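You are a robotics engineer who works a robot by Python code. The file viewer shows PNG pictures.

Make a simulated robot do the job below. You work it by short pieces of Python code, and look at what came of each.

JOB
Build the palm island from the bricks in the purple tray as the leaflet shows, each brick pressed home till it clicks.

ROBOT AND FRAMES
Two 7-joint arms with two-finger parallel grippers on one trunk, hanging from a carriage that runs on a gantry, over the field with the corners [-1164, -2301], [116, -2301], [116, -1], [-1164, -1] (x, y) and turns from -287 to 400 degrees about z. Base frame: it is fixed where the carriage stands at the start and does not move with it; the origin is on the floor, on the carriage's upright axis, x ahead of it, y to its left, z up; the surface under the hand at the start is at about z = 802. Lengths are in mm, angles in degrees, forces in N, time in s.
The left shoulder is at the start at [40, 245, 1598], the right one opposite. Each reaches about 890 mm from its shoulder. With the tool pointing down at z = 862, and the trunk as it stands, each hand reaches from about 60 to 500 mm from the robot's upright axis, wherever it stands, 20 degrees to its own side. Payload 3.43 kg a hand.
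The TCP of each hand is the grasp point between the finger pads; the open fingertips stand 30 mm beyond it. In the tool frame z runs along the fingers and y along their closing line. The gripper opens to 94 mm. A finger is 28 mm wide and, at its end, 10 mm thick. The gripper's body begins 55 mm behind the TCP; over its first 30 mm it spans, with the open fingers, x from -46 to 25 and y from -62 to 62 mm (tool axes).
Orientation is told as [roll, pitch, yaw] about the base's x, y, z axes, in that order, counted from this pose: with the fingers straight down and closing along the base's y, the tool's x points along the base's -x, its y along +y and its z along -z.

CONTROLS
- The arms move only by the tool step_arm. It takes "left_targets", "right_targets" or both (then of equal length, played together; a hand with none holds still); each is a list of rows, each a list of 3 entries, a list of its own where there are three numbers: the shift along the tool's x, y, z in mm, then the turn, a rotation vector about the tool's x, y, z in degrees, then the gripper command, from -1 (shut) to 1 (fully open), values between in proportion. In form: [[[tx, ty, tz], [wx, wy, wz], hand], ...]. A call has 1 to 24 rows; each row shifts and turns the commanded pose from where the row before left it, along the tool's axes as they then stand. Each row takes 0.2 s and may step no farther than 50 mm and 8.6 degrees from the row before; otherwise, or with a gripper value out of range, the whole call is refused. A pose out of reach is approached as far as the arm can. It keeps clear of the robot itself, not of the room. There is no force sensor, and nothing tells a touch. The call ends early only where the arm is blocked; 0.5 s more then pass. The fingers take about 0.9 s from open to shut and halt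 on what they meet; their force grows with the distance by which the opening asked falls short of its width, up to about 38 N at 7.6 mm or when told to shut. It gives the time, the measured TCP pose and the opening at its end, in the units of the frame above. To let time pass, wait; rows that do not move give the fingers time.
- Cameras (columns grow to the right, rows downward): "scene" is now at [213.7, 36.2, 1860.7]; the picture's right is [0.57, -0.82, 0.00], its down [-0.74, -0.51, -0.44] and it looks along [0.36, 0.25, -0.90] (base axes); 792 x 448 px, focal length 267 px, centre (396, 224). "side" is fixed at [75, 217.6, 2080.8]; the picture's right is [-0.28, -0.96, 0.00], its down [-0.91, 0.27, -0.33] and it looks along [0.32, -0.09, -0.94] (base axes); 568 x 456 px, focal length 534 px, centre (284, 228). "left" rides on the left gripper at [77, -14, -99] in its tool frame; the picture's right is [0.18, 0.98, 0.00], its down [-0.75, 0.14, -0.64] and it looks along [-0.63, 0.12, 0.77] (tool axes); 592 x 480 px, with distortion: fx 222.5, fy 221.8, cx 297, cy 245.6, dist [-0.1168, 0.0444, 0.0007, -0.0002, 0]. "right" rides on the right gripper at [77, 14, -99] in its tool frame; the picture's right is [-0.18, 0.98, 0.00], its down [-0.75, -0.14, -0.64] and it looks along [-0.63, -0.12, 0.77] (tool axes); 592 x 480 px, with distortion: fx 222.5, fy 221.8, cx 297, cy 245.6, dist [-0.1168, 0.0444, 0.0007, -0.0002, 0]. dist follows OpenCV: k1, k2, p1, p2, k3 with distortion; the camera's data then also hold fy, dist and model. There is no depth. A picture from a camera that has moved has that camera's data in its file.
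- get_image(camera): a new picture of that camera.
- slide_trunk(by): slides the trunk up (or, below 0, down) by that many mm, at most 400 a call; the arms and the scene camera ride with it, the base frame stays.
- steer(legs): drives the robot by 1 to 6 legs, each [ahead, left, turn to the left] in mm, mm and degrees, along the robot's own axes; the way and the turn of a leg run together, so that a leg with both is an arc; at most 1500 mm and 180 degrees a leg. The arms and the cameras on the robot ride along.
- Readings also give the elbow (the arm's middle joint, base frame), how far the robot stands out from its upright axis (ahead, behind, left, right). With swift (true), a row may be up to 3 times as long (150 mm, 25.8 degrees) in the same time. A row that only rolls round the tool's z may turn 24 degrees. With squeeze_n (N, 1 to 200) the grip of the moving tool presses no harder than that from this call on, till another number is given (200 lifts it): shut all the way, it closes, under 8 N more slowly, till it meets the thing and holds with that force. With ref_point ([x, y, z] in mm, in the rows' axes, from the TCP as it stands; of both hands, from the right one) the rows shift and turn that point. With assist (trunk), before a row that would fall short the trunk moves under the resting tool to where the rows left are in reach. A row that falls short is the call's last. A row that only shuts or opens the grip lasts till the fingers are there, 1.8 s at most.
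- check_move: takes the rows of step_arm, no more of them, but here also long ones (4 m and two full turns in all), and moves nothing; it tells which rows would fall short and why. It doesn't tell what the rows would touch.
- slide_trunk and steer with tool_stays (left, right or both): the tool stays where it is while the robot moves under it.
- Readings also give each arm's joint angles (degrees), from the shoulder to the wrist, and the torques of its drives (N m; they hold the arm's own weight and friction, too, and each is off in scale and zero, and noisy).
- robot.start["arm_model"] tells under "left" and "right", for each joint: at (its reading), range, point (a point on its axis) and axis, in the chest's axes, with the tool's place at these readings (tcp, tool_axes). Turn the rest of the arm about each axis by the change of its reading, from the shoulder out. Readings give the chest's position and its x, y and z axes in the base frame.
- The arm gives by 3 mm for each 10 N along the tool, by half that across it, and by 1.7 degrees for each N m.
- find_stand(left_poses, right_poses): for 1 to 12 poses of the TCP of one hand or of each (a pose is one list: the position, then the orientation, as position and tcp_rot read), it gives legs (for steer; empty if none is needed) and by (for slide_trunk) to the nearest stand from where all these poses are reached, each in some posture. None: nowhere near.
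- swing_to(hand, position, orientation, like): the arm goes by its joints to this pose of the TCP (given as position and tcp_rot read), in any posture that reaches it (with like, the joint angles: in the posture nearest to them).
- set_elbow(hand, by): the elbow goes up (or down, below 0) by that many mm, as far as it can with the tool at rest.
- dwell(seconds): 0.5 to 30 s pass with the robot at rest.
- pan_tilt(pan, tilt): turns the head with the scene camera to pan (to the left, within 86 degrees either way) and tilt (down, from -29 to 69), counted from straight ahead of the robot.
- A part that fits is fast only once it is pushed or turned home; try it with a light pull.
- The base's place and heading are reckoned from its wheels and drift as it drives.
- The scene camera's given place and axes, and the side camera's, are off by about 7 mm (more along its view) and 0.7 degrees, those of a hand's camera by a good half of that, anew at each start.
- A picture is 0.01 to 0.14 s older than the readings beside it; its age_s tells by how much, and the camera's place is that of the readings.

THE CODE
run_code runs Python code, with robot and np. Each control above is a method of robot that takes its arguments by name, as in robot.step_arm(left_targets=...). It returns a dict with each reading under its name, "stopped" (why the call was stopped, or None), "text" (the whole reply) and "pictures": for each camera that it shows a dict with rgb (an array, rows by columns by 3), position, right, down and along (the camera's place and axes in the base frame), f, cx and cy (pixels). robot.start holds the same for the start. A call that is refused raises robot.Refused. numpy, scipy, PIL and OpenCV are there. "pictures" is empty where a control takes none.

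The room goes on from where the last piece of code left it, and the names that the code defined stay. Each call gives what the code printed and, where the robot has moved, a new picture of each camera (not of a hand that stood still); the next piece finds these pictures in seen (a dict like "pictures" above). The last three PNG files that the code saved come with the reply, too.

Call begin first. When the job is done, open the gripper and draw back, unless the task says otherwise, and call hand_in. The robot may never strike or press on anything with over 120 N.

Request:
begin()

```text
The code runs in /workdir/runs/start0.
time: 0.0
left_position: [269.3, 284.7, 1127.0]
left_tcp_rot: [0.0, 0.1, -0.1]
left_gripper_width: 94.0
left_joint angles: [-27.2, -3.0, 7.2, 127.6, 3.4, -100.3, -11.2]
left_joint torques: [1.83, 1.56, -0.01, 9.42, 0.07, -0.11, 0.01]
left_elbow: [-84.7, 231.3, 1283.8]
right_position: [388.0, 52.7, 1042.9]
right_tcp_rot: [0.1, 0.0, 0.1]
right_gripper_width: 94.0
right_joint angles: [9.3, -7.3, -38.8, 76.8, -9.2, -88.6, 48.6]
right_joint torques: [11.07, -8.65, 0.76, 8.28, 0.01, -0.02, -0.11]
right_elbow: [116.9, -182.2, 1273.6]
trunk travel left (down, up): [-751.0, 30.0]
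robot x, y, heading: [1.8, -1.7, 0.1]
stands out: [443.0, 153.0, 347.0, 310.0]
chest position: [-1.0, -0.2, 1598.3]
chest axes: [[1.0, 0.0, 0.0], [0.0, 1.0, 0.0], [0.0, 0.0, 1.0]]
head pan, tilt: [34.5, 64.2]
at 0 s; pictures: scene, right, left, side
```

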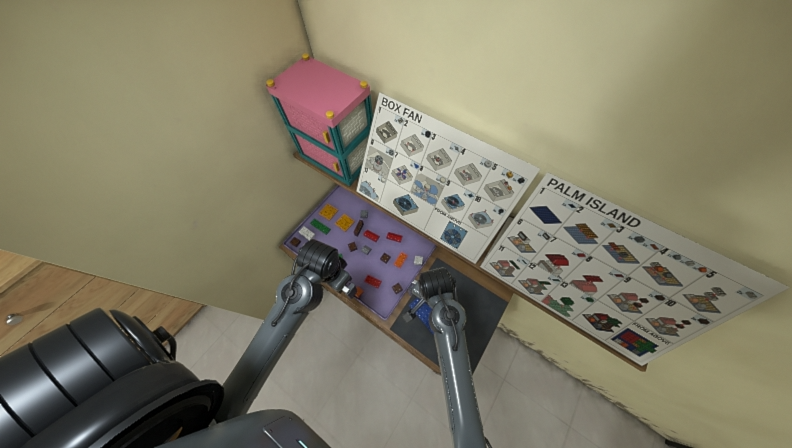

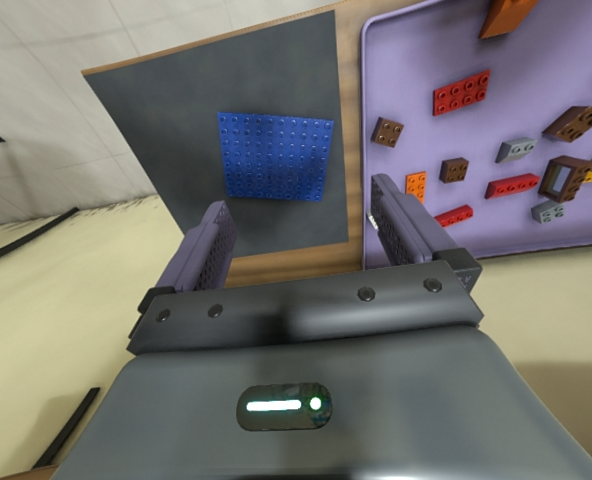

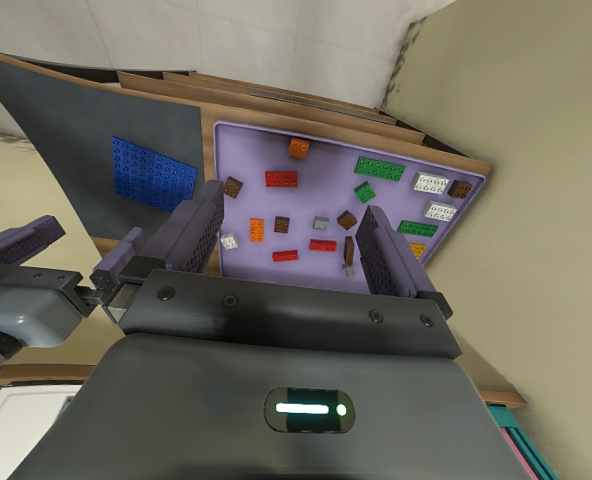

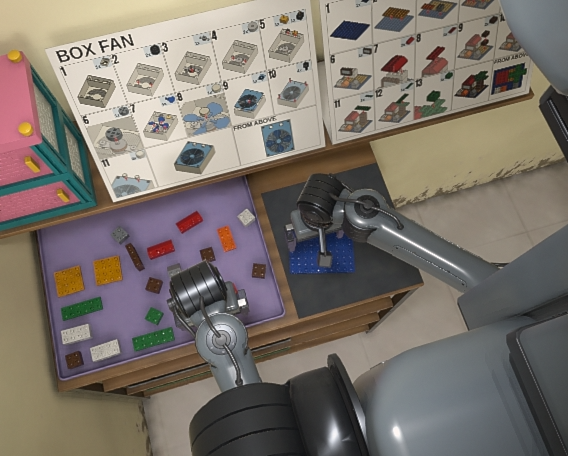

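```python
import numpy as np, cv2, json
from PIL import Image
s=robot.start
print(s.keys())
print(s['arm_model'])
for k,p in s['pictures'].items():
    print(k,{a:(b if a!='rgb' else b.shape) for a,b in p.items()})
def save(name,img,box=None,z=1):
    if box is not None:
        x0,y0,x1,y1=box; img=img[y0:y1,x0:x1]
    if z!=1: img=cv2.resize(img,None,fx=z,fy=z,interpolation=cv2.INTER_CUBIC)
    Image.fromarray(img).save(name)
save('a.png',s['pictures']['scene']['rgb'],(470,160,792,380),4)
save('b.png',s['pictures']['side']['rgb'],(20,160,420,400),3)
print([m for m in dir(robot) if not m.startswith('_')])
```

```text
dict_keys(['stopped', 'text', 'time', 'left_position', 'left_tcp_rot', 'left_gripper_width', 'left_joint angles', 'left_joint torques', 'left_elbow', 'right_position', 'right_tcp_rot', 'right_gripper_width', 'right_joint angles', 'right_joint torques', 'right_elbow', 'trunk travel left (down, up)', 'robot x, y, heading', 'stands out', 'chest position', 'chest axes', 'head pan, tilt', 'pictures', 'arm_model'])
{'left': {'at': [-27.21, -3.02, 7.19, 127.63, 3.43, -100.29, -11.15], 'range': [[-66.0, 170.0], [-23.0, 147.0], [-147.0, 147.0], [2.0, 144.0], [-84.0, 84.0], [-115.0, 115.0], [-172.0, 172.0]], 'point': [[40.0, 173.2, 0.0], [40.0, 246.2, 0.0], [-6.4, 240.8, -90.2], [-87.2, 232.2, -315.2], [194.3, 270.4, -295.5], [269.7, 285.3, -281.6], [269.7, 285.3, -336.6]], 'axis': [[0.0, -1.0, 0.0], [0.8893, 0.0, -0.4573], [0.4566, 0.0527, 0.8881], [0.1352, -0.9908, -0.0108], [-0.1753, -0.0346, 0.9839], [0.1934, -0.9811, 0.0], [0.0, -0.0001, 1.0]], 'slides': [False, False, False, False, False, False, False], 'tcp': [269.7, 285.3, -471.6], 'tool_axes': [[-1.0, 0.0, 0.0], [0.0, 1.0, 0.0001], [0.0, 0.0001, -1.0]]}, 'right': {'at': [9.35, -7.32, -38.75, 76.78, -9.23, -88.62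, 48.56], 'range': [[-66.0, 170.0], [-23.0, 147.0], [-147.0, 147.0], [2.0, 144.0], [-84.0, 84.0], [-115.0, 115.0], [-172.0, 172.0]], 'point': [[40.0, -173.2, 0.0], [40.0, -246.2, 0.0], [56.4, -233.2, -99.5], [118.2, -183.6, -325.1], [336.6, -4.8, -363.2], [388.3, 53.7, -365.0], [388.3, 53.7, -420.0]], 'axis': [[0.0, -1.0, 0.0], [-0.9867, 0.0, -0.1624], [0.1611, 0.1274, -0.9787], [0.6338, -0.7735, 0.0036], [-0.0162, -0.0179, -0.9997], [0.7496, -0.6619, -0.0003], [-0.0002, 0.0001, -1.0]], 'slides': [False, False, False, False, False, False, False], 'tcp': [388.3, 53.8, -555.0], 'tool_axes': [[-1.0, 0.0001, 0.0002], [0.0001, 1.0, 0.0001], [-0.0002, 0.0001, -1.0]]}}
scene {'position': array([ 213.7,   36.2, 1860.7]), 'right': array([ 0.567 , -0.8237,  0.    ]), 'down': array([-0.7417, -0.5105, -0.4351]), 'along': array([ 0.3584,  0.2467, -0.9004]), 'f': 267.4, 'cx': 396.0, 'cy': 224.0, 'age_s': 0.056, 'rgb': (448, 792, 3)}
right {'position': array([ 311.2,   68. , 1143.4]), 'right': array([ 1.841e-01,  9.829e-01, -9.000e-04]), 'down': array([ 0.7542, -0.1406,  0.6413]), 'along': array([ 0.6302, -0.1188, -0.7673]), 'f': 222.5, 'cx': 297.0, 'cy': 245.6, 'fy': 221.8, 'dist': array([-0.1168,  0.0444,  0.0007, -0.0002,  0.    ]), 'model': 'radial', 'age_s': 0.035, 'rgb': (480, 592, 3)}
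left {'position': array([ 192.6,  271.1, 1225.9]), 'right': array([-0.1836,  0.983 ,  0.0013]), 'down': array([0.7534, 0.1398, 0.6426]), 'along': array([ 0.6315,  0.119 , -0.7662]), 'f': 222.5, 'cx': 297.0, 'cy': 245.6, 'fy': 221.8, 'dist': array([-0.1168,  0.0444,  0.0007, -0.0002,  0.    ]), 'model': 'radial', 'age_s': 0.029, 'rgb': (480, 592, 3)}
side {'position': array([  75. ,  217.6, 2080.8]), 'right': array([-0.2828, -0.9592,  0.    ]), 'down': array([-0.9054,  0.2669, -0.3303]), 'along': array([ 0.3168, -0.0934, -0.9439]), 'f': 533.9, 'cx': 284.0, 'cy': 228.0, 'age_s': 0.118, 'rgb': (456, 568, 3)}
['Refused', 'start']
at 0 s; pictures: a.png, b.png
```

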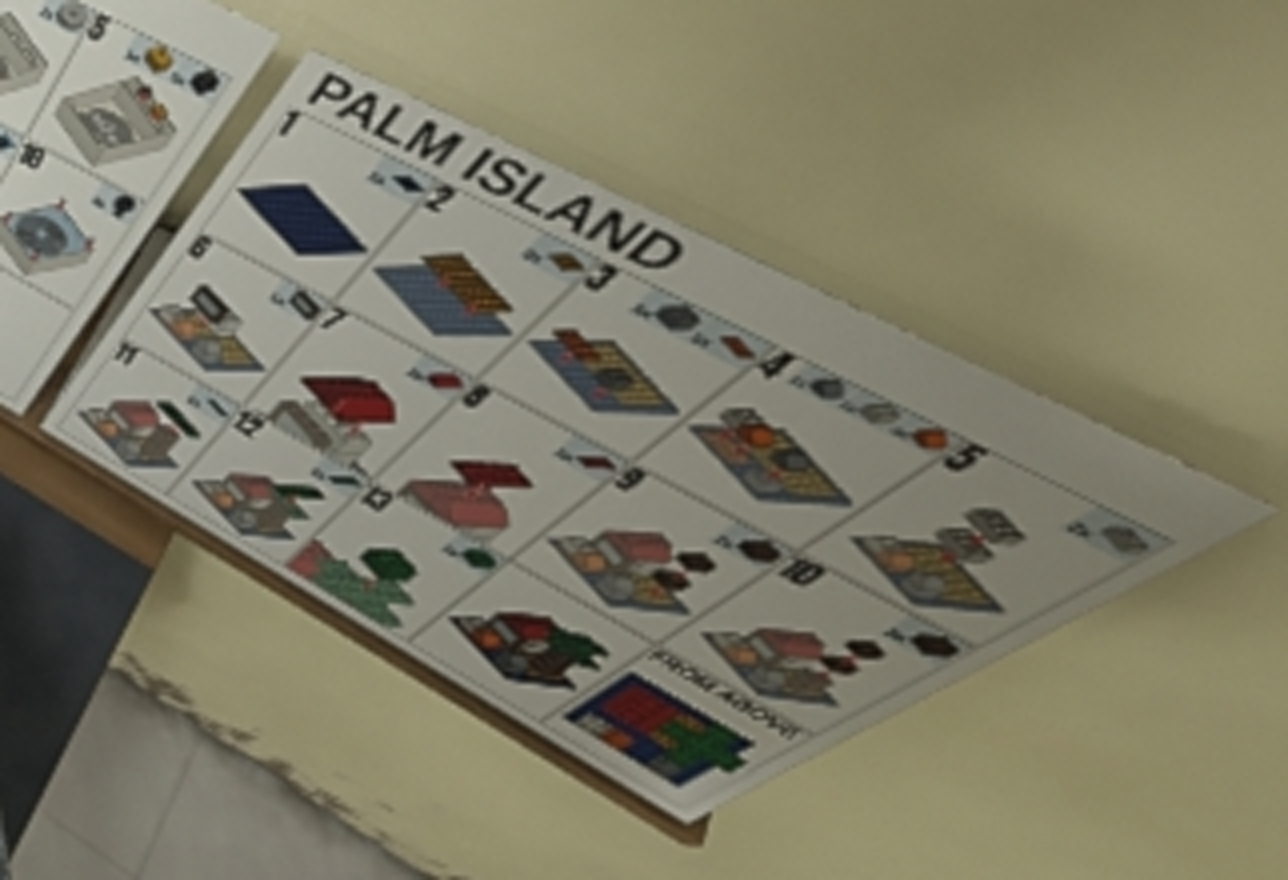

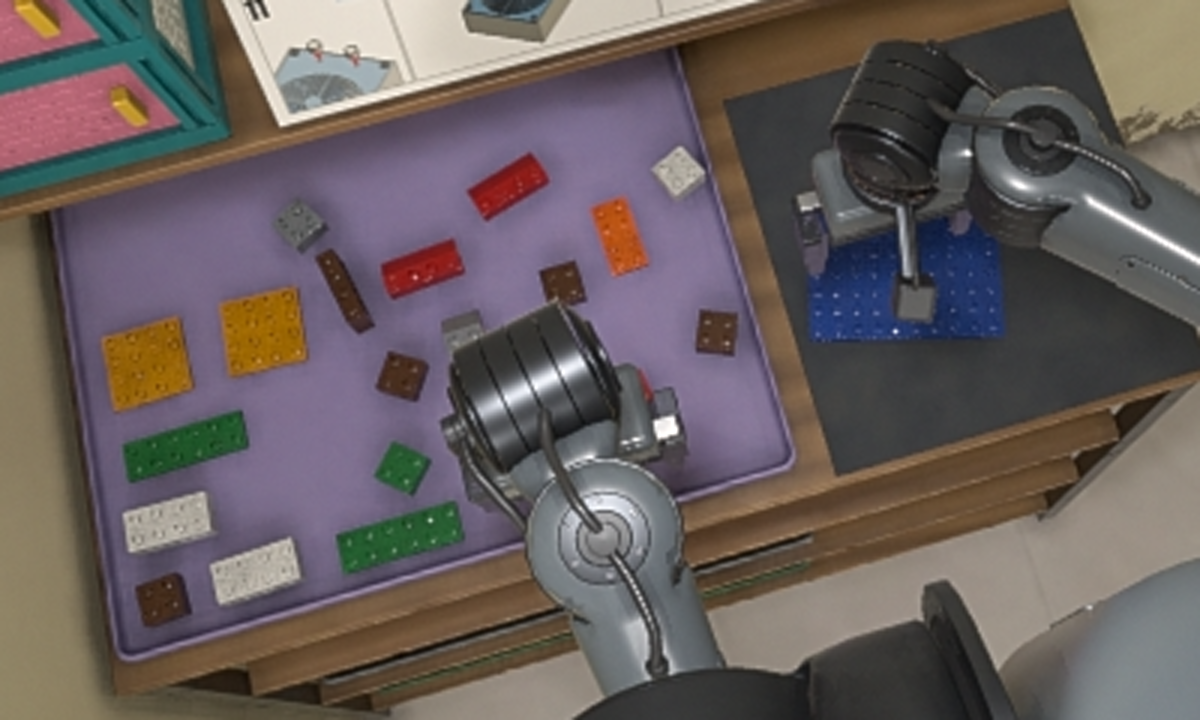

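```python
from scipy.spatial.transform import Rotation as Rot
R0=np.array([[-1,0,0],[0,1,0],[0,0,-1.]])
def rpy2R(r): return Rot.from_euler('xyz',r,degrees=True).as_matrix()@R0
def R2rpy(R): return Rot.from_matrix(R@R0.T).as_euler('xyz',degrees=True)
def Kof(p): return np.array([[p['f'],0,p['cx']],[0,p.get('fy',p['f']),p['cy']],[0,0,1.]])
def Rc(p): return np.array([p['right'],p['down'],p['along']]).T
def ray(p,uv):
    uv=np.array(uv,float).reshape(-1,1,2)
    n=cv2.undistortPointsIter(uv,Kof(p),np.array(p.get('dist',np.zeros(5)),float),None,None,(3,50,1e-9)).reshape(-1,2)
    d=np.c_[n,np.ones(len(n))]@Rc(p).T
    return d/np.linalg.norm(d,axis=1,keepdims=True)
def onz(p,uv,z):
    d=ray(p,uv); o=np.array(p['position']); t=(z-o[2])/d[:,2]
    return o+d*t[:,None]
def proj(p,X):
    X=np.array(X,float).reshape(-1,3)
    c=(X-p['position'])@Rc(p)
    uv,_=cv2.projectPoints(c.reshape(-1,1,3),np.zeros(3),np.zeros(3),Kof(p),np.array(p.get('dist',np.zeros(5)),float))
    return uv.reshape(-1,2)
def tri(obs):
    A=np.zeros((3,3));b=np.zeros(3)
    for p,uv in obs:
        d=ray(p,uv)[0];M=np.eye(3)-np.outer(d,d);A+=M;b+=M@p['position']
    X=np.linalg.solve(A,b)
    return X,[np.round(proj(p,X)[0]-uv,1) for p,uv in obs]
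np.set_printoptions(precision=2,suppress=True,linewidth=160)
P=s['pictures']
print(tri([(P['scene'],(481,266)),(P['side'],(333,143))]))
print(tri([(P['scene'],(379,93)),(P['side'],(45,48))]))
print(tri([(P['scene'],(357,191)),(P['side'],(113,202))]))
print(tri([(P['scene'],(475,263)),(P['side'],(325,146))]))
print('plate',onz(P['right'],[(218,112),(334,120),(321,201),(227,197)],806))
print('plate',onz(P['left'],[(112,136),(197,168),(115,194)],806))
print('plate',onz(P['side'],[(290,273),(355,272)],806))
print('tray',onz(P['side'],[(58,380),(285,315),(247,176)],815))
```

```text
(array([ 571.51,  -41.96, 1052.08]), [array([ 0.4, -1.6]), array([1.3, 2.1])])
(array([ 704.45,  426.09, 1374.66]), [array([ 0.8, -1.5]), array([0.6, 2.7])])
(array([ 555.28,  432.24, 1083.94]), [array([ 0.5, -1.2]), array([1., 2.])])
(array([ 566.79,  -21.68, 1058.08]), [array([ 0.4, -1.6]), array([1.2, 2. ])])
plate [[334.84 -46.11 806.  ]
 [375.3  107.52 806.  ]
 [498.3   74.16 806.  ]
 [460.66 -81.03 806.  ]]
plate [[341.26 -46.02 806.  ]
 [378.82 107.43 806.  ]
 [466.   -80.51 806.  ]]
plate [[386.32 110.44 806.  ]
 [343.55 -43.58 806.  ]]
tray [[292.98 691.53 815.  ]
 [289.07 152.   815.  ]
 [664.47 144.13 815.  ]]
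at 0 s; pictures: none, as the robot has not moved
```

```python
S=dict(robot.start)
GRIP={'left':1.0,'right':1.0}
def upd(r):
    for k,v in r.items():
        if k not in('pictures',): S[k]=v
    if r.get('stopped'): print('STOPPED:',r['stopped'])
    return r
def pose(h): return np.array(S[h+'_position'],float),rpy2R(S[h+'_tcp_rot'])
def mkrows(p0,Ra,p1,Rb,g,step=45,astep=8):
    rv=Rot.from_matrix(Ra.T@Rb).as_rotvec(degrees=True)
    n=int(max(1,np.ceil(np.linalg.norm(p1-p0)/step),np.ceil(np.linalg.norm(rv)/astep)))
    rows=[];R=Ra.copy();dR=Rot.from_rotvec(rv/n,degrees=True).as_matrix()
    for i in range(n):
        rows.append([list(map(float,R.T@((p1-p0)/n))),list(map(float,rv/n)),float(g)]);R=R@dR
    return rows
def send(h,rows,**kw):
    r=None
    for i in range(0,len(rows),24):
        r=upd(robot.step_arm(**{h+'_targets':rows[i:i+24]},**kw))
        if r.get('stopped'): break
    return r
def goto(h,p,rpy=None,R=None,g=None,step=45,astep=8,check=False,quiet=False,**kw):
    p0,Ra=pose(h)
    Rb=R if R is not None else (Ra if rpy is None else rpy2R(rpy))
    if g is not None: GRIP[h]=g
    rows=mkrows(p0,Ra,np.array(p,float),Rb,GRIP[h],step,astep)
    if check:
        r=robot.check_move(**{h+'_targets':rows[:24]}); print(r['text']); return r
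    r=send(h,rows,**kw)
    if not quiet: print(h,S[h+'_position'],S[h+'_tcp_rot'],S[h+'_gripper_width'])
    return r
def shot(c):
    r=robot.get_image(camera=c); upd(r); return r['pictures'][c]
goto('right',[400,-150,1230],[0,-45,0],check=True)
r=goto('right',[400,-150,1230],[0,-45,0])
print(r['text'])
```

```text
every row is in reach
right [400.8, -149.0, 1230.5] [0.0, -44.9, -0.1] 94.0
time: 2.2
left_position: [269.2, 284.8, 1126.9]
left_tcp_rot: [0.0, 0.1, -0.1]
left_gripper_width: 94.0
left_joint angles: [-27.2, -3.0, 7.2, 127.6, 3.4, -100.3, -11.2]
left_joint torques: [1.71, 1.2, 0.25, 9.55, 0.07, -0.1, -0.03]
left_elbow: [-84.7, 231.3, 1283.8]
right_position: [400.8, -149.0, 1230.5]
right_tcp_rot: [0.0, -44.9, -0.1]
right_gripper_width: 94.0
right_joint angles: [48.1, 52.9, -94.9, 132.6, 3.6, -79.6, 89.5]
right_joint torques: [11.98, 2.98, 6.92, 5.16, 0.96, 0.03, -0.05]
right_elbow: [207.5, -497.0, 1438.3]
right joints allow a turn about the tool's z of: [150.0, -340.0]
trunk travel left (down, up): [-751.0, 30.0]
robot x, y, heading: [1.7, -1.7, 0.1]
stands out: [432.0, 153.0, 347.0, 566.0]
chest position: [-1.1, -0.2, 1598.2]
chest axes: [[1.0, -0.0001, 0.0], [0.0001, 1.0, 0.0001], [0.0, -0.0001, 1.0]]
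head pan, tilt: [34.5, 64.2]
at 2 s; pictures: scene, right, side
```

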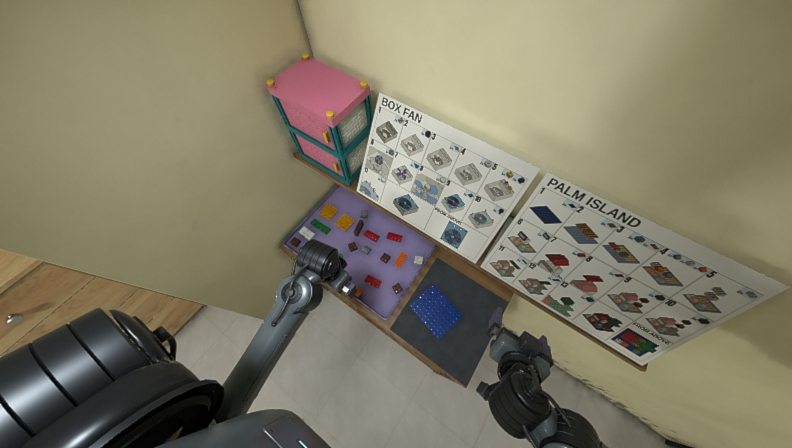

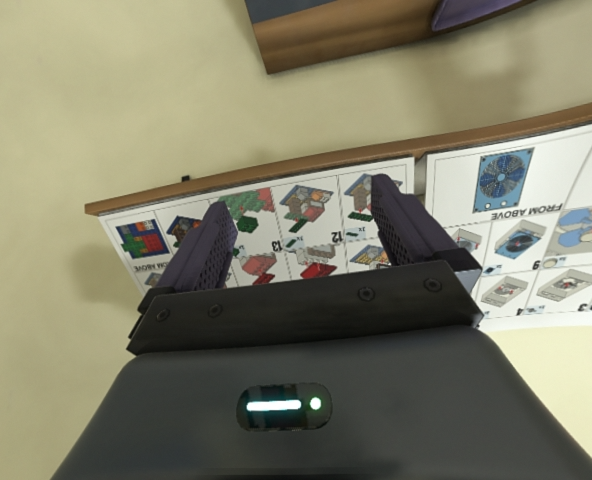

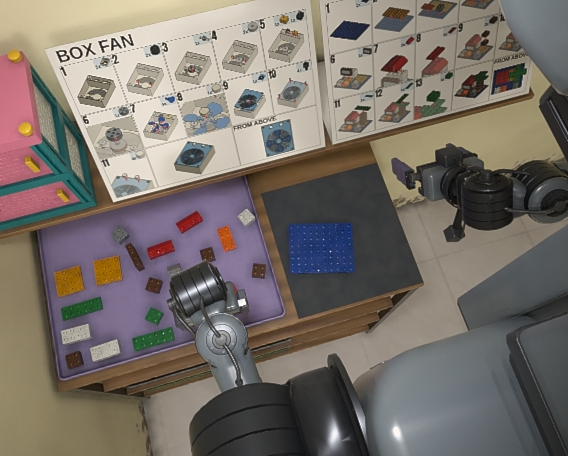

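```python
P=seen
print(tri([(P['scene'],(481,266)),(P['side'],(333,143)),(P['right'],(414,157))]))
print(tri([(P['scene'],(642,365)),(P['side'],(531,95)),(P['right'],(99,216))]))
print(tri([(P['scene'],(475,263)),(P['side'],(325,146)),(P['right'],(427,154))]))
print(tri([(P['scene'],(539,169)),(P['right'],(478,331))]))
goto('right',[480,-150,1370],[0,-55,0],check=True)
r=goto('right',[480,-150,1370],[0,-55,0])
print(r['text'])
```

```text
(array([ 528.03,  -23.43, 1141.94]), [array([-3.4, -2.5]), array([3.3, 1.6]), array([-5.6,  3.1])])
(array([ 527.66, -451.26, 1137.82]), [array([-5. , -3.6]), array([ 3.2, -1.9]), array([-4.4,  0.2])])
(array([ 527.48,   -6.93, 1140.12]), [array([-2.9, -2.4]), array([3.3, 1.4]), array([-4.7,  2.3])])
(array([ 638.32,   30.26, 1398.6 ]), [array([-27.1,   2.7]), array([-32.9,  14.1])])
every row is in reach
right [478.2, -149.0, 1368.9] [0.1, -54.8, -0.2] 94.0
time: 3.5
left_position: [269.2, 284.8, 1126.9]
left_tcp_rot: [0.0, 0.1, -0.1]
left_gripper_width: 94.0
left_joint angles: [-27.2, -3.0, 7.2, 127.6, 3.4, -100.3, -11.1]
left_joint torques: [2.04, 0.98, 0.34, 9.3, 0.07, -0.15, -0.05]
left_elbow: [-89.4, 227.1, 1282.5]
right_position: [478.2, -149.0, 1368.9]
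right_tcp_rot: [0.1, -54.8, -0.2]
right_gripper_width: 94.0
right_joint angles: [23.8, 41.3, -48.9, 135.6, 10.3, -85.6, 50.1]
right_joint torques: [11.35, 2.96, 7.09, 5.64, 0.77, 0.6, -0.15]
right_elbow: [168.9, -451.0, 1359.8]
right joints allow a turn about the tool's z of: [150.0, -270.0]
trunk travel left (down, up): [-751.0, 30.0]
robot x, y, heading: [1.8, -1.7, 0.1]
stands out: [511.0, 153.0, 347.0, 533.0]
chest position: [-1.1, -0.2, 1598.2]
chest axes: [[1.0, 0.0, -0.0001], [0.0, 1.0, 0.0], [0.0001, 0.0, 1.0]]
head pan, tilt: [34.5, 64.2]
at 3 s; pictures: scene, right, side
```

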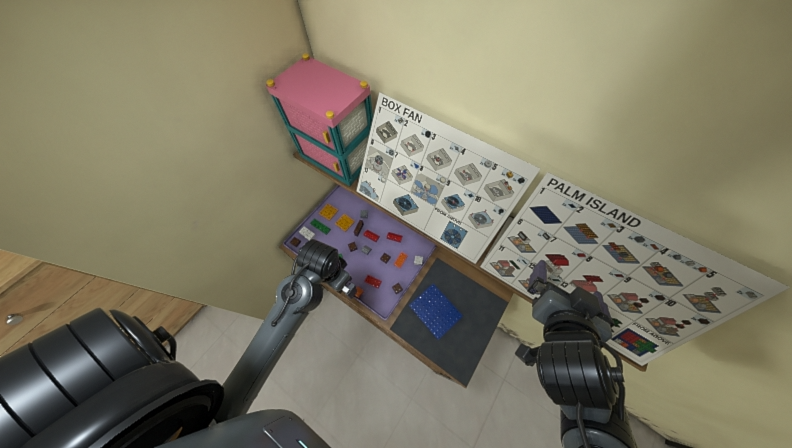

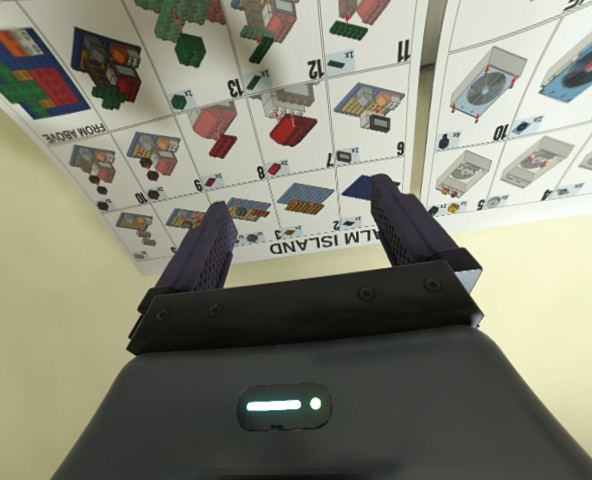

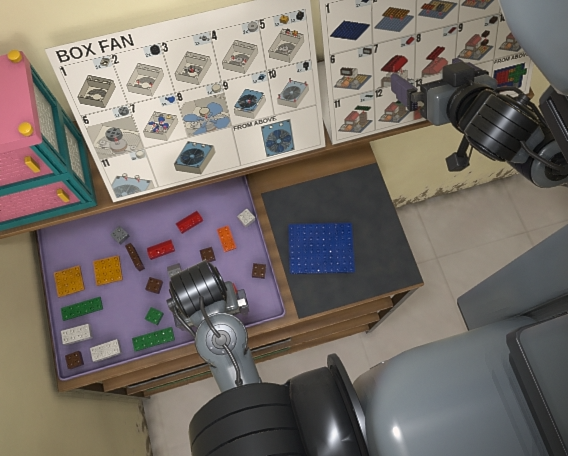

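```python
P1=P;P2=seen
print(tri([(P1['right'],(337,237)),(P2['right'],(316,69))]))
print(tri([(P1['right'],(279,246)),(P2['right'],(235,87))]))
print(tri([(P2['scene'],(789,287)),(P2['right'],(141,275))]))
print(tri([(P2['scene'],(579,221)),(P2['right'],(279,222))]))
print(tri([(P2['scene'],(519,221)),(P2['side'],(332,57)),(P2['right'],(400,149))]))
print(tri([(P2['scene'],(501,248)),(P2['side'],(337,104)),(P2['right'],(404,52))]))
print(tri([(P2['scene'],(579,210)),(P2['right'],(352,222))]))
save('a.png',P2['right']['rgb'][::-1,::-1].copy(),(130,190,592,480),3)
```

```text
(array([ 566.4 , -116.44, 1214.85]), [array([ 0.2, -0. ]), array([-0.3,  0.1])])
(array([ 563.23, -194.76, 1216.05]), [array([-0.7,  0.2]), array([ 1. , -0.2])])
(array([ 684.07, -458.47, 1399.55]), [array([-2.5, -2.7]), array([-3.1,  0.8])])
(array([ 647.35, -166.15, 1345.75]), [array([10.9,  5.6]), array([16.1, -5.8])])
(array([ 616.64,  -36.21, 1291.05]), [array([-2.5, -2.9]), array([3.2, 2.3]), array([-3.5,  1.7])])
(array([ 567.92,  -38.26, 1217.1 ]), [array([-3.1, -2.6]), array([3.9, 1. ]), array([-4.2,  3. ])])
(array([ 643.71, -109.16, 1371.13]), [array([-9.1, -1.2]), array([-10.7,   6.7])])
at 3 s; pictures: a.png
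```

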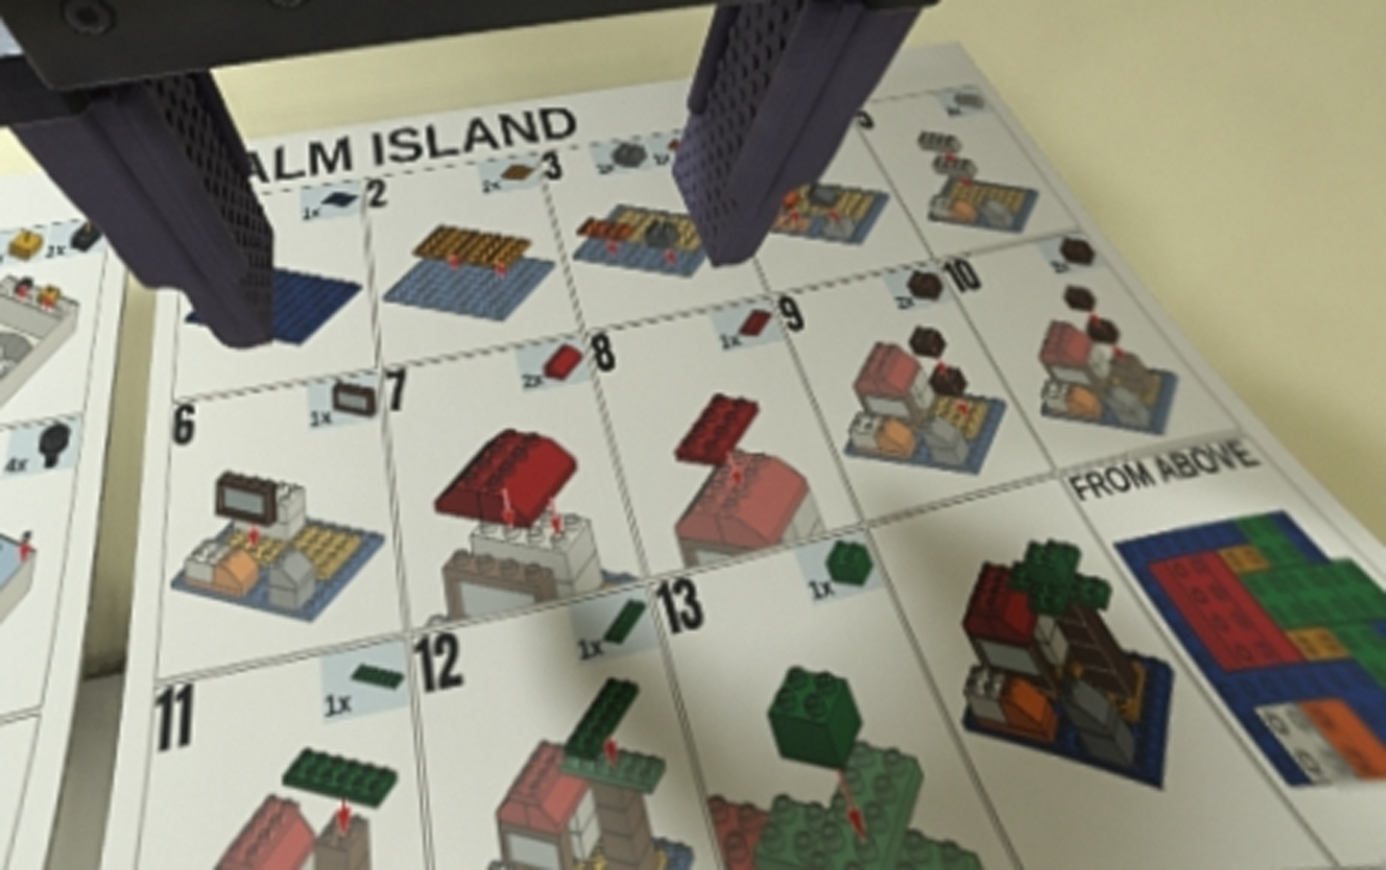

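```python
LO=np.array([527.,-22,1139]);LV=np.array([0.515,0,0.857]);LU=np.array([0,-1.,0]);LN=np.array([-0.857,0,0.515])
CAMOFF={'right':np.array([77,14,-99.]),'left':np.array([77,-14,-99.])}
def leafpose(u,v,D,pitch=-60):
    R=rpy2R([0,pitch,0]); cam=LO+LU*u+LV*(v-12)+LN*D
    return cam-R@CAMOFF['right'],R
def rect(p,O,U,V,u0,u1,v0,v1,sc):
    us=np.arange(u0,u1,1/sc);vs=np.arange(v1,v0,-1/sc)
    X=O+us[None,:,None]*U+vs[:,None,None]*V
    c=(X-p['position'])@Rc(p)
    x=c[...,0]/c[...,2];y=c[...,1]/c[...,2]
    k1,k2,p1,p2,k3=p.get('dist',np.zeros(5));r2=x*x+y*y;f=1+k1*r2+k2*r2*r2
    xd=x*f+2*p1*x*y+p2*(r2+2*x*x);yd=y*f+p1*(r2+2*y*y)+2*p2*x*y
    mx=(p['f']*xd+p['cx']).astype(np.float32);my=(p.get('fy',p['f'])*yd+p['cy']).astype(np.float32)
    mx[c[...,2]<=0]=-100
    return cv2.remap(p['rgb'],mx,my,cv2.INTER_CUBIC)
LEAF={}
for i in range(5):
    p,R=leafpose(50+82*i,222,165)
    goto('right',p,R=R)
    LEAF[(0,i)]=shot('right')
for i in range(3):
    save(f'{"abc"[i]}.png',rect(LEAF[(0,i+1)],LO,LU,LV,50+82*(i+1)-60,50+82*(i+1)+60,165,280,8))
```

```text
right [618.2, -86.2, 1423.1] [-0.6, -60.1, 0.6] 94.0
right [617.6, -167.4, 1420.6] [0.4, -60.0, 0.0] 94.0
right [619.1, -250.6, 1420.8] [0.2, -59.9, -0.5] 94.0
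right [617.7, -331.9, 1421.4] [-0.3, -60.5, 0.5] 94.0
right [617.4, -412.9, 1421.9] [0.0, -59.9, -0.1] 94.0
at 8 s; pictures: scene, right, side, a.png, b.png, c.png
```

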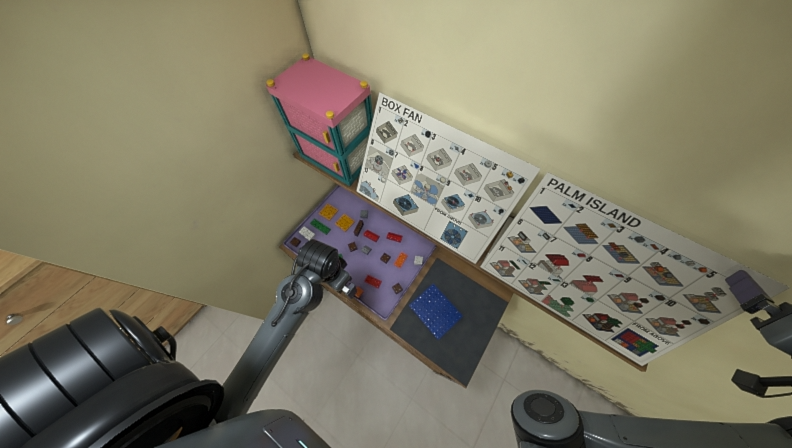

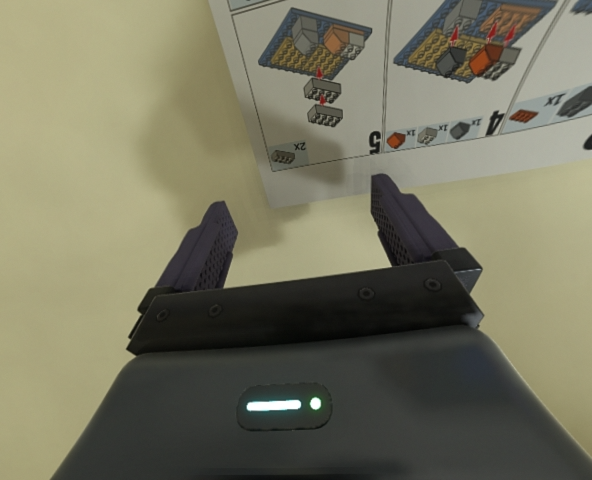

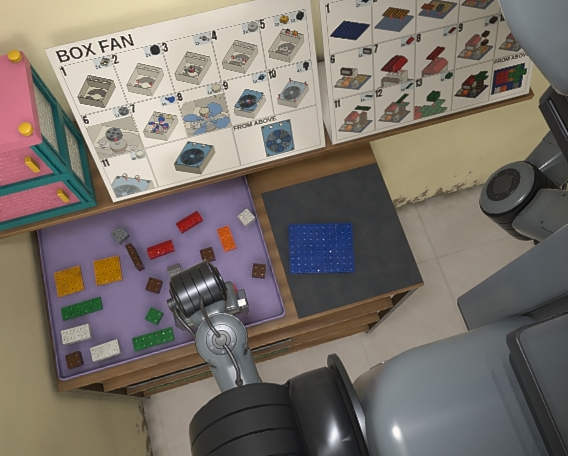

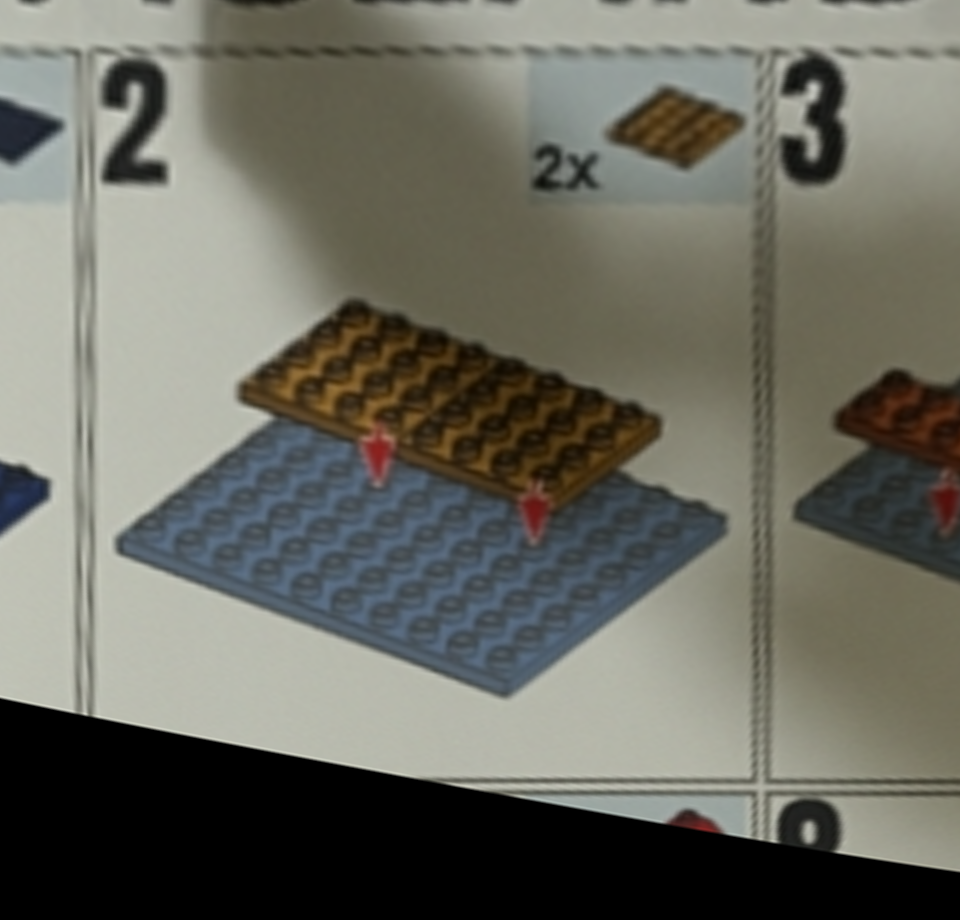

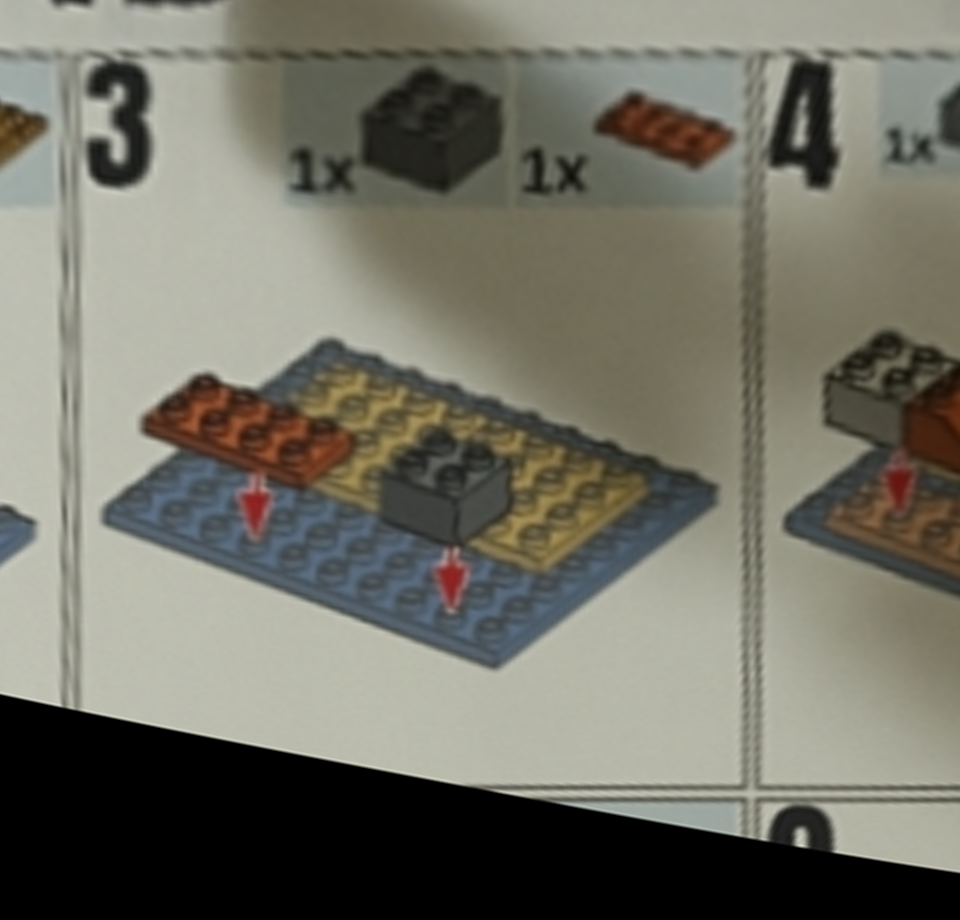

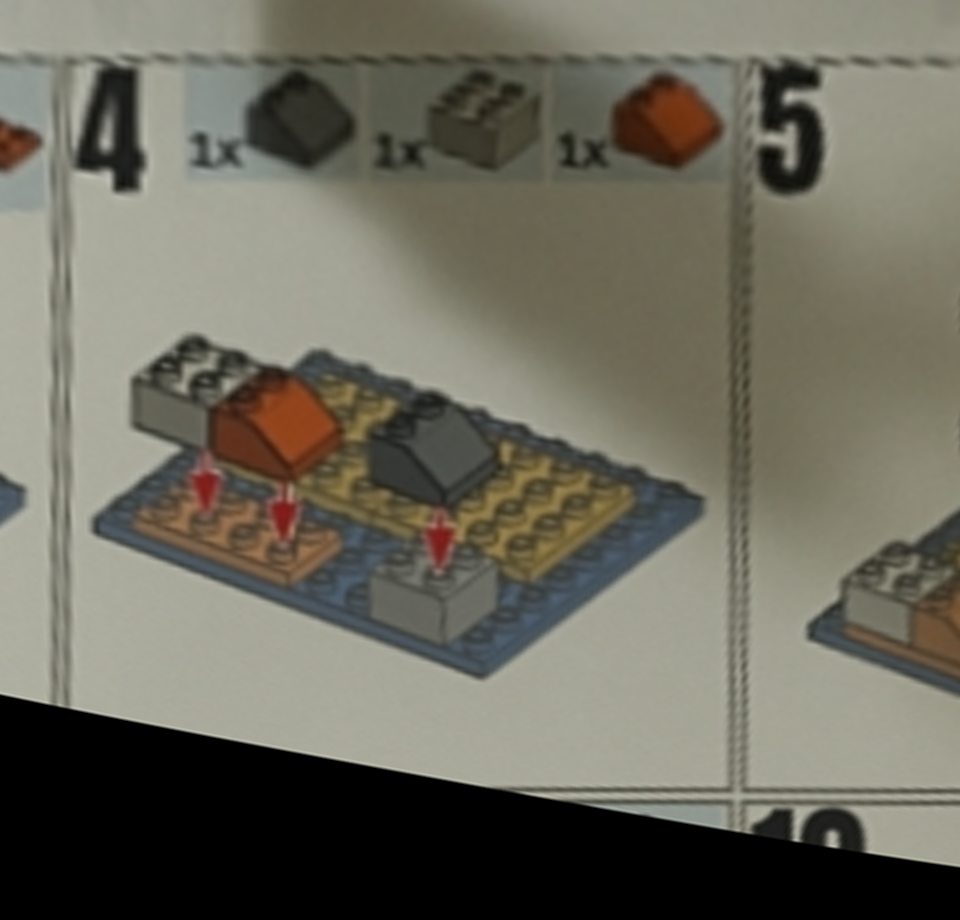

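```python
def gain(im,g=1.0):
    f=im.astype(np.float32); w=np.percentile(f.reshape(-1,3),85,axis=0)
    return np.clip(255*(f/w*0.92)**0.8,0,255).astype(np.uint8)
for i in range(4,-1,-1):
    p,R=leafpose(46+84*i,128,160)
    goto('right',p,R=R)
    LEAF[(1,i)]=shot('right')
def cell(j,i,sc=9):
    u=46+84*i;v=228-91*j
    return gain(rect(LEAF[(j,i)],LO,LU,LV,u-52,u+52,v-52,v+52,sc))
save('a.png',cell(0,4));save('b.png',cell(1,0));save('c.png',cell(1,1))
```

```text
right [573.1, -420.1, 1337.3] [-0.1, -60.0, -0.1] 94.0
right [574.1, -332.4, 1339.7] [0.0, -59.6, 0.1] 94.0
right [574.0, -248.5, 1336.3] [-0.2, -60.5, 0.4] 94.0
right [574.9, -166.3, 1339.2] [-0.2, -59.9, 0.0] 94.0
right [573.0, -82.8, 1338.5] [0.0, -60.0, -0.3] 94.0
at 13 s; pictures: scene, right, side, a.png, b.png, c.png
```

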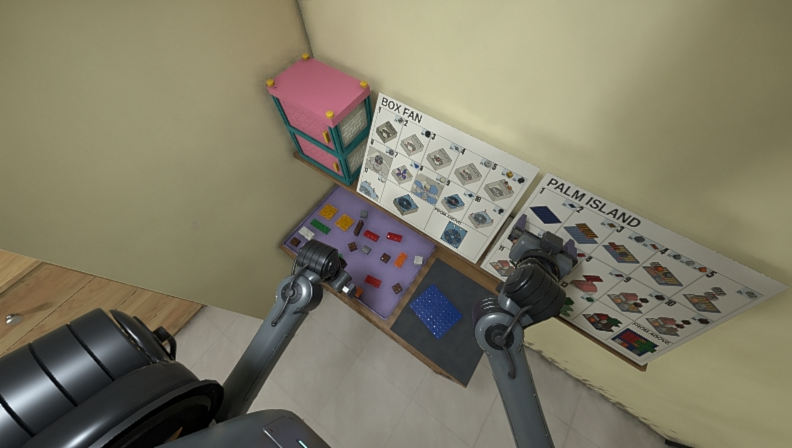

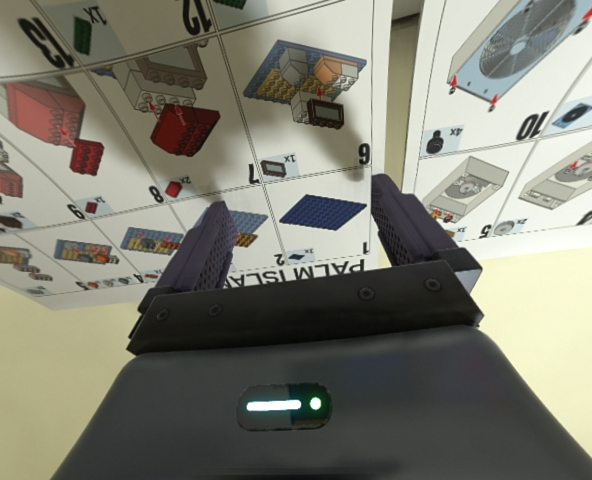

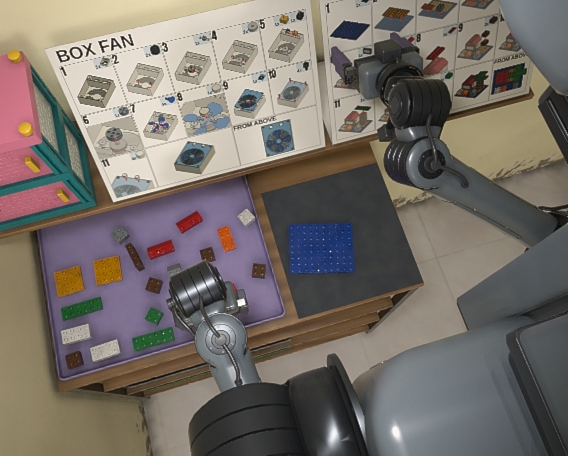

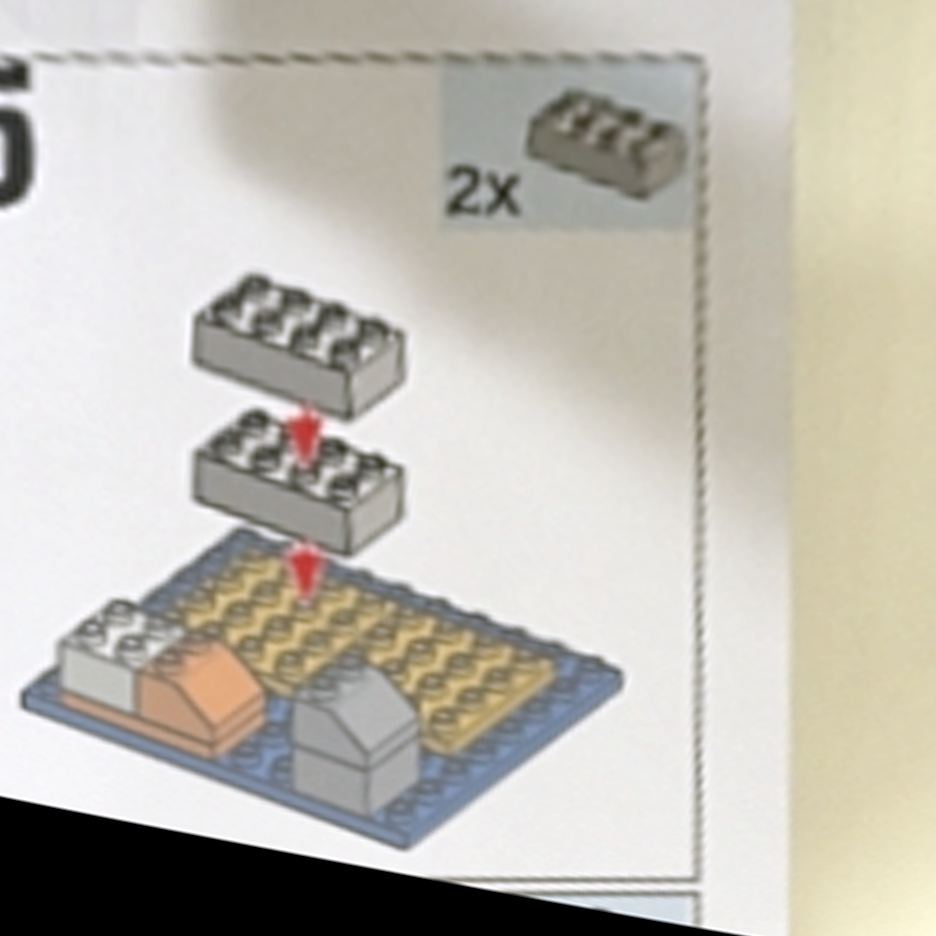

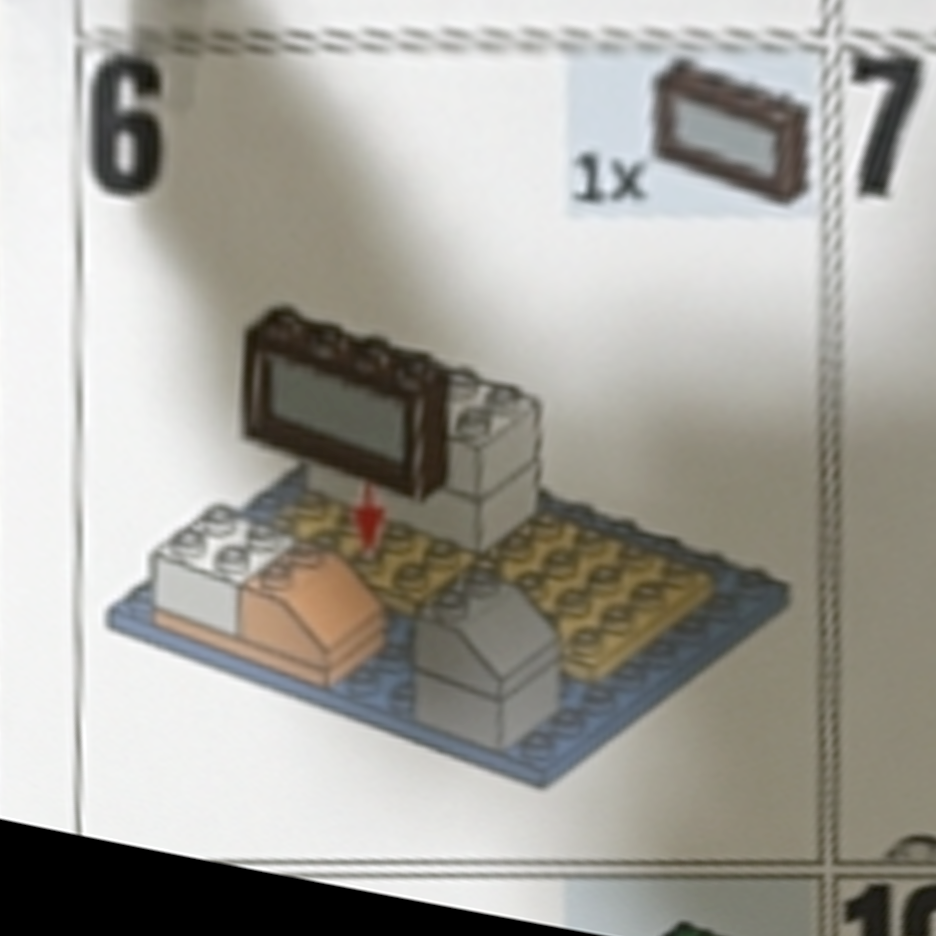

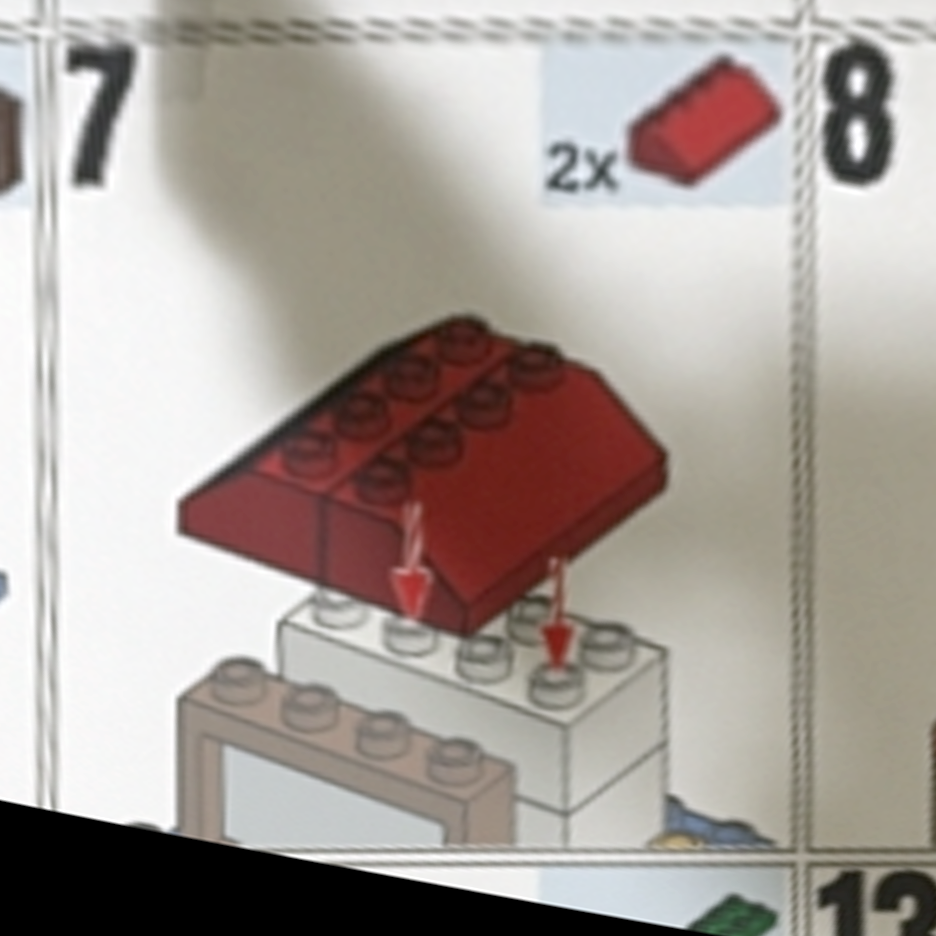

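```python
for i in range(5):
    p,R=leafpose(46+84*i,42,160)
    goto('right',p,R=R)
    LEAF[(2,i)]=shot('right')
save('a.png',cell(1,2));save('b.png',cell(1,3));save('c.png',cell(1,4))
```

```text
right [529.2, -81.9, 1263.8] [0.0, -59.9, 0.3] 94.0
right [527.4, -168.1, 1263.8] [0.4, -60.2, -0.3] 94.0
right [529.9, -248.3, 1264.4] [0.0, -59.8, 0.2] 94.0
right [531.4, -335.5, 1264.6] [0.1, -59.8, -0.3] 94.0
right [529.4, -416.6, 1263.8] [0.1, -59.8, -0.4] 94.0
at 17 s; pictures: scene, right, side, a.png, b.png, c.png
```

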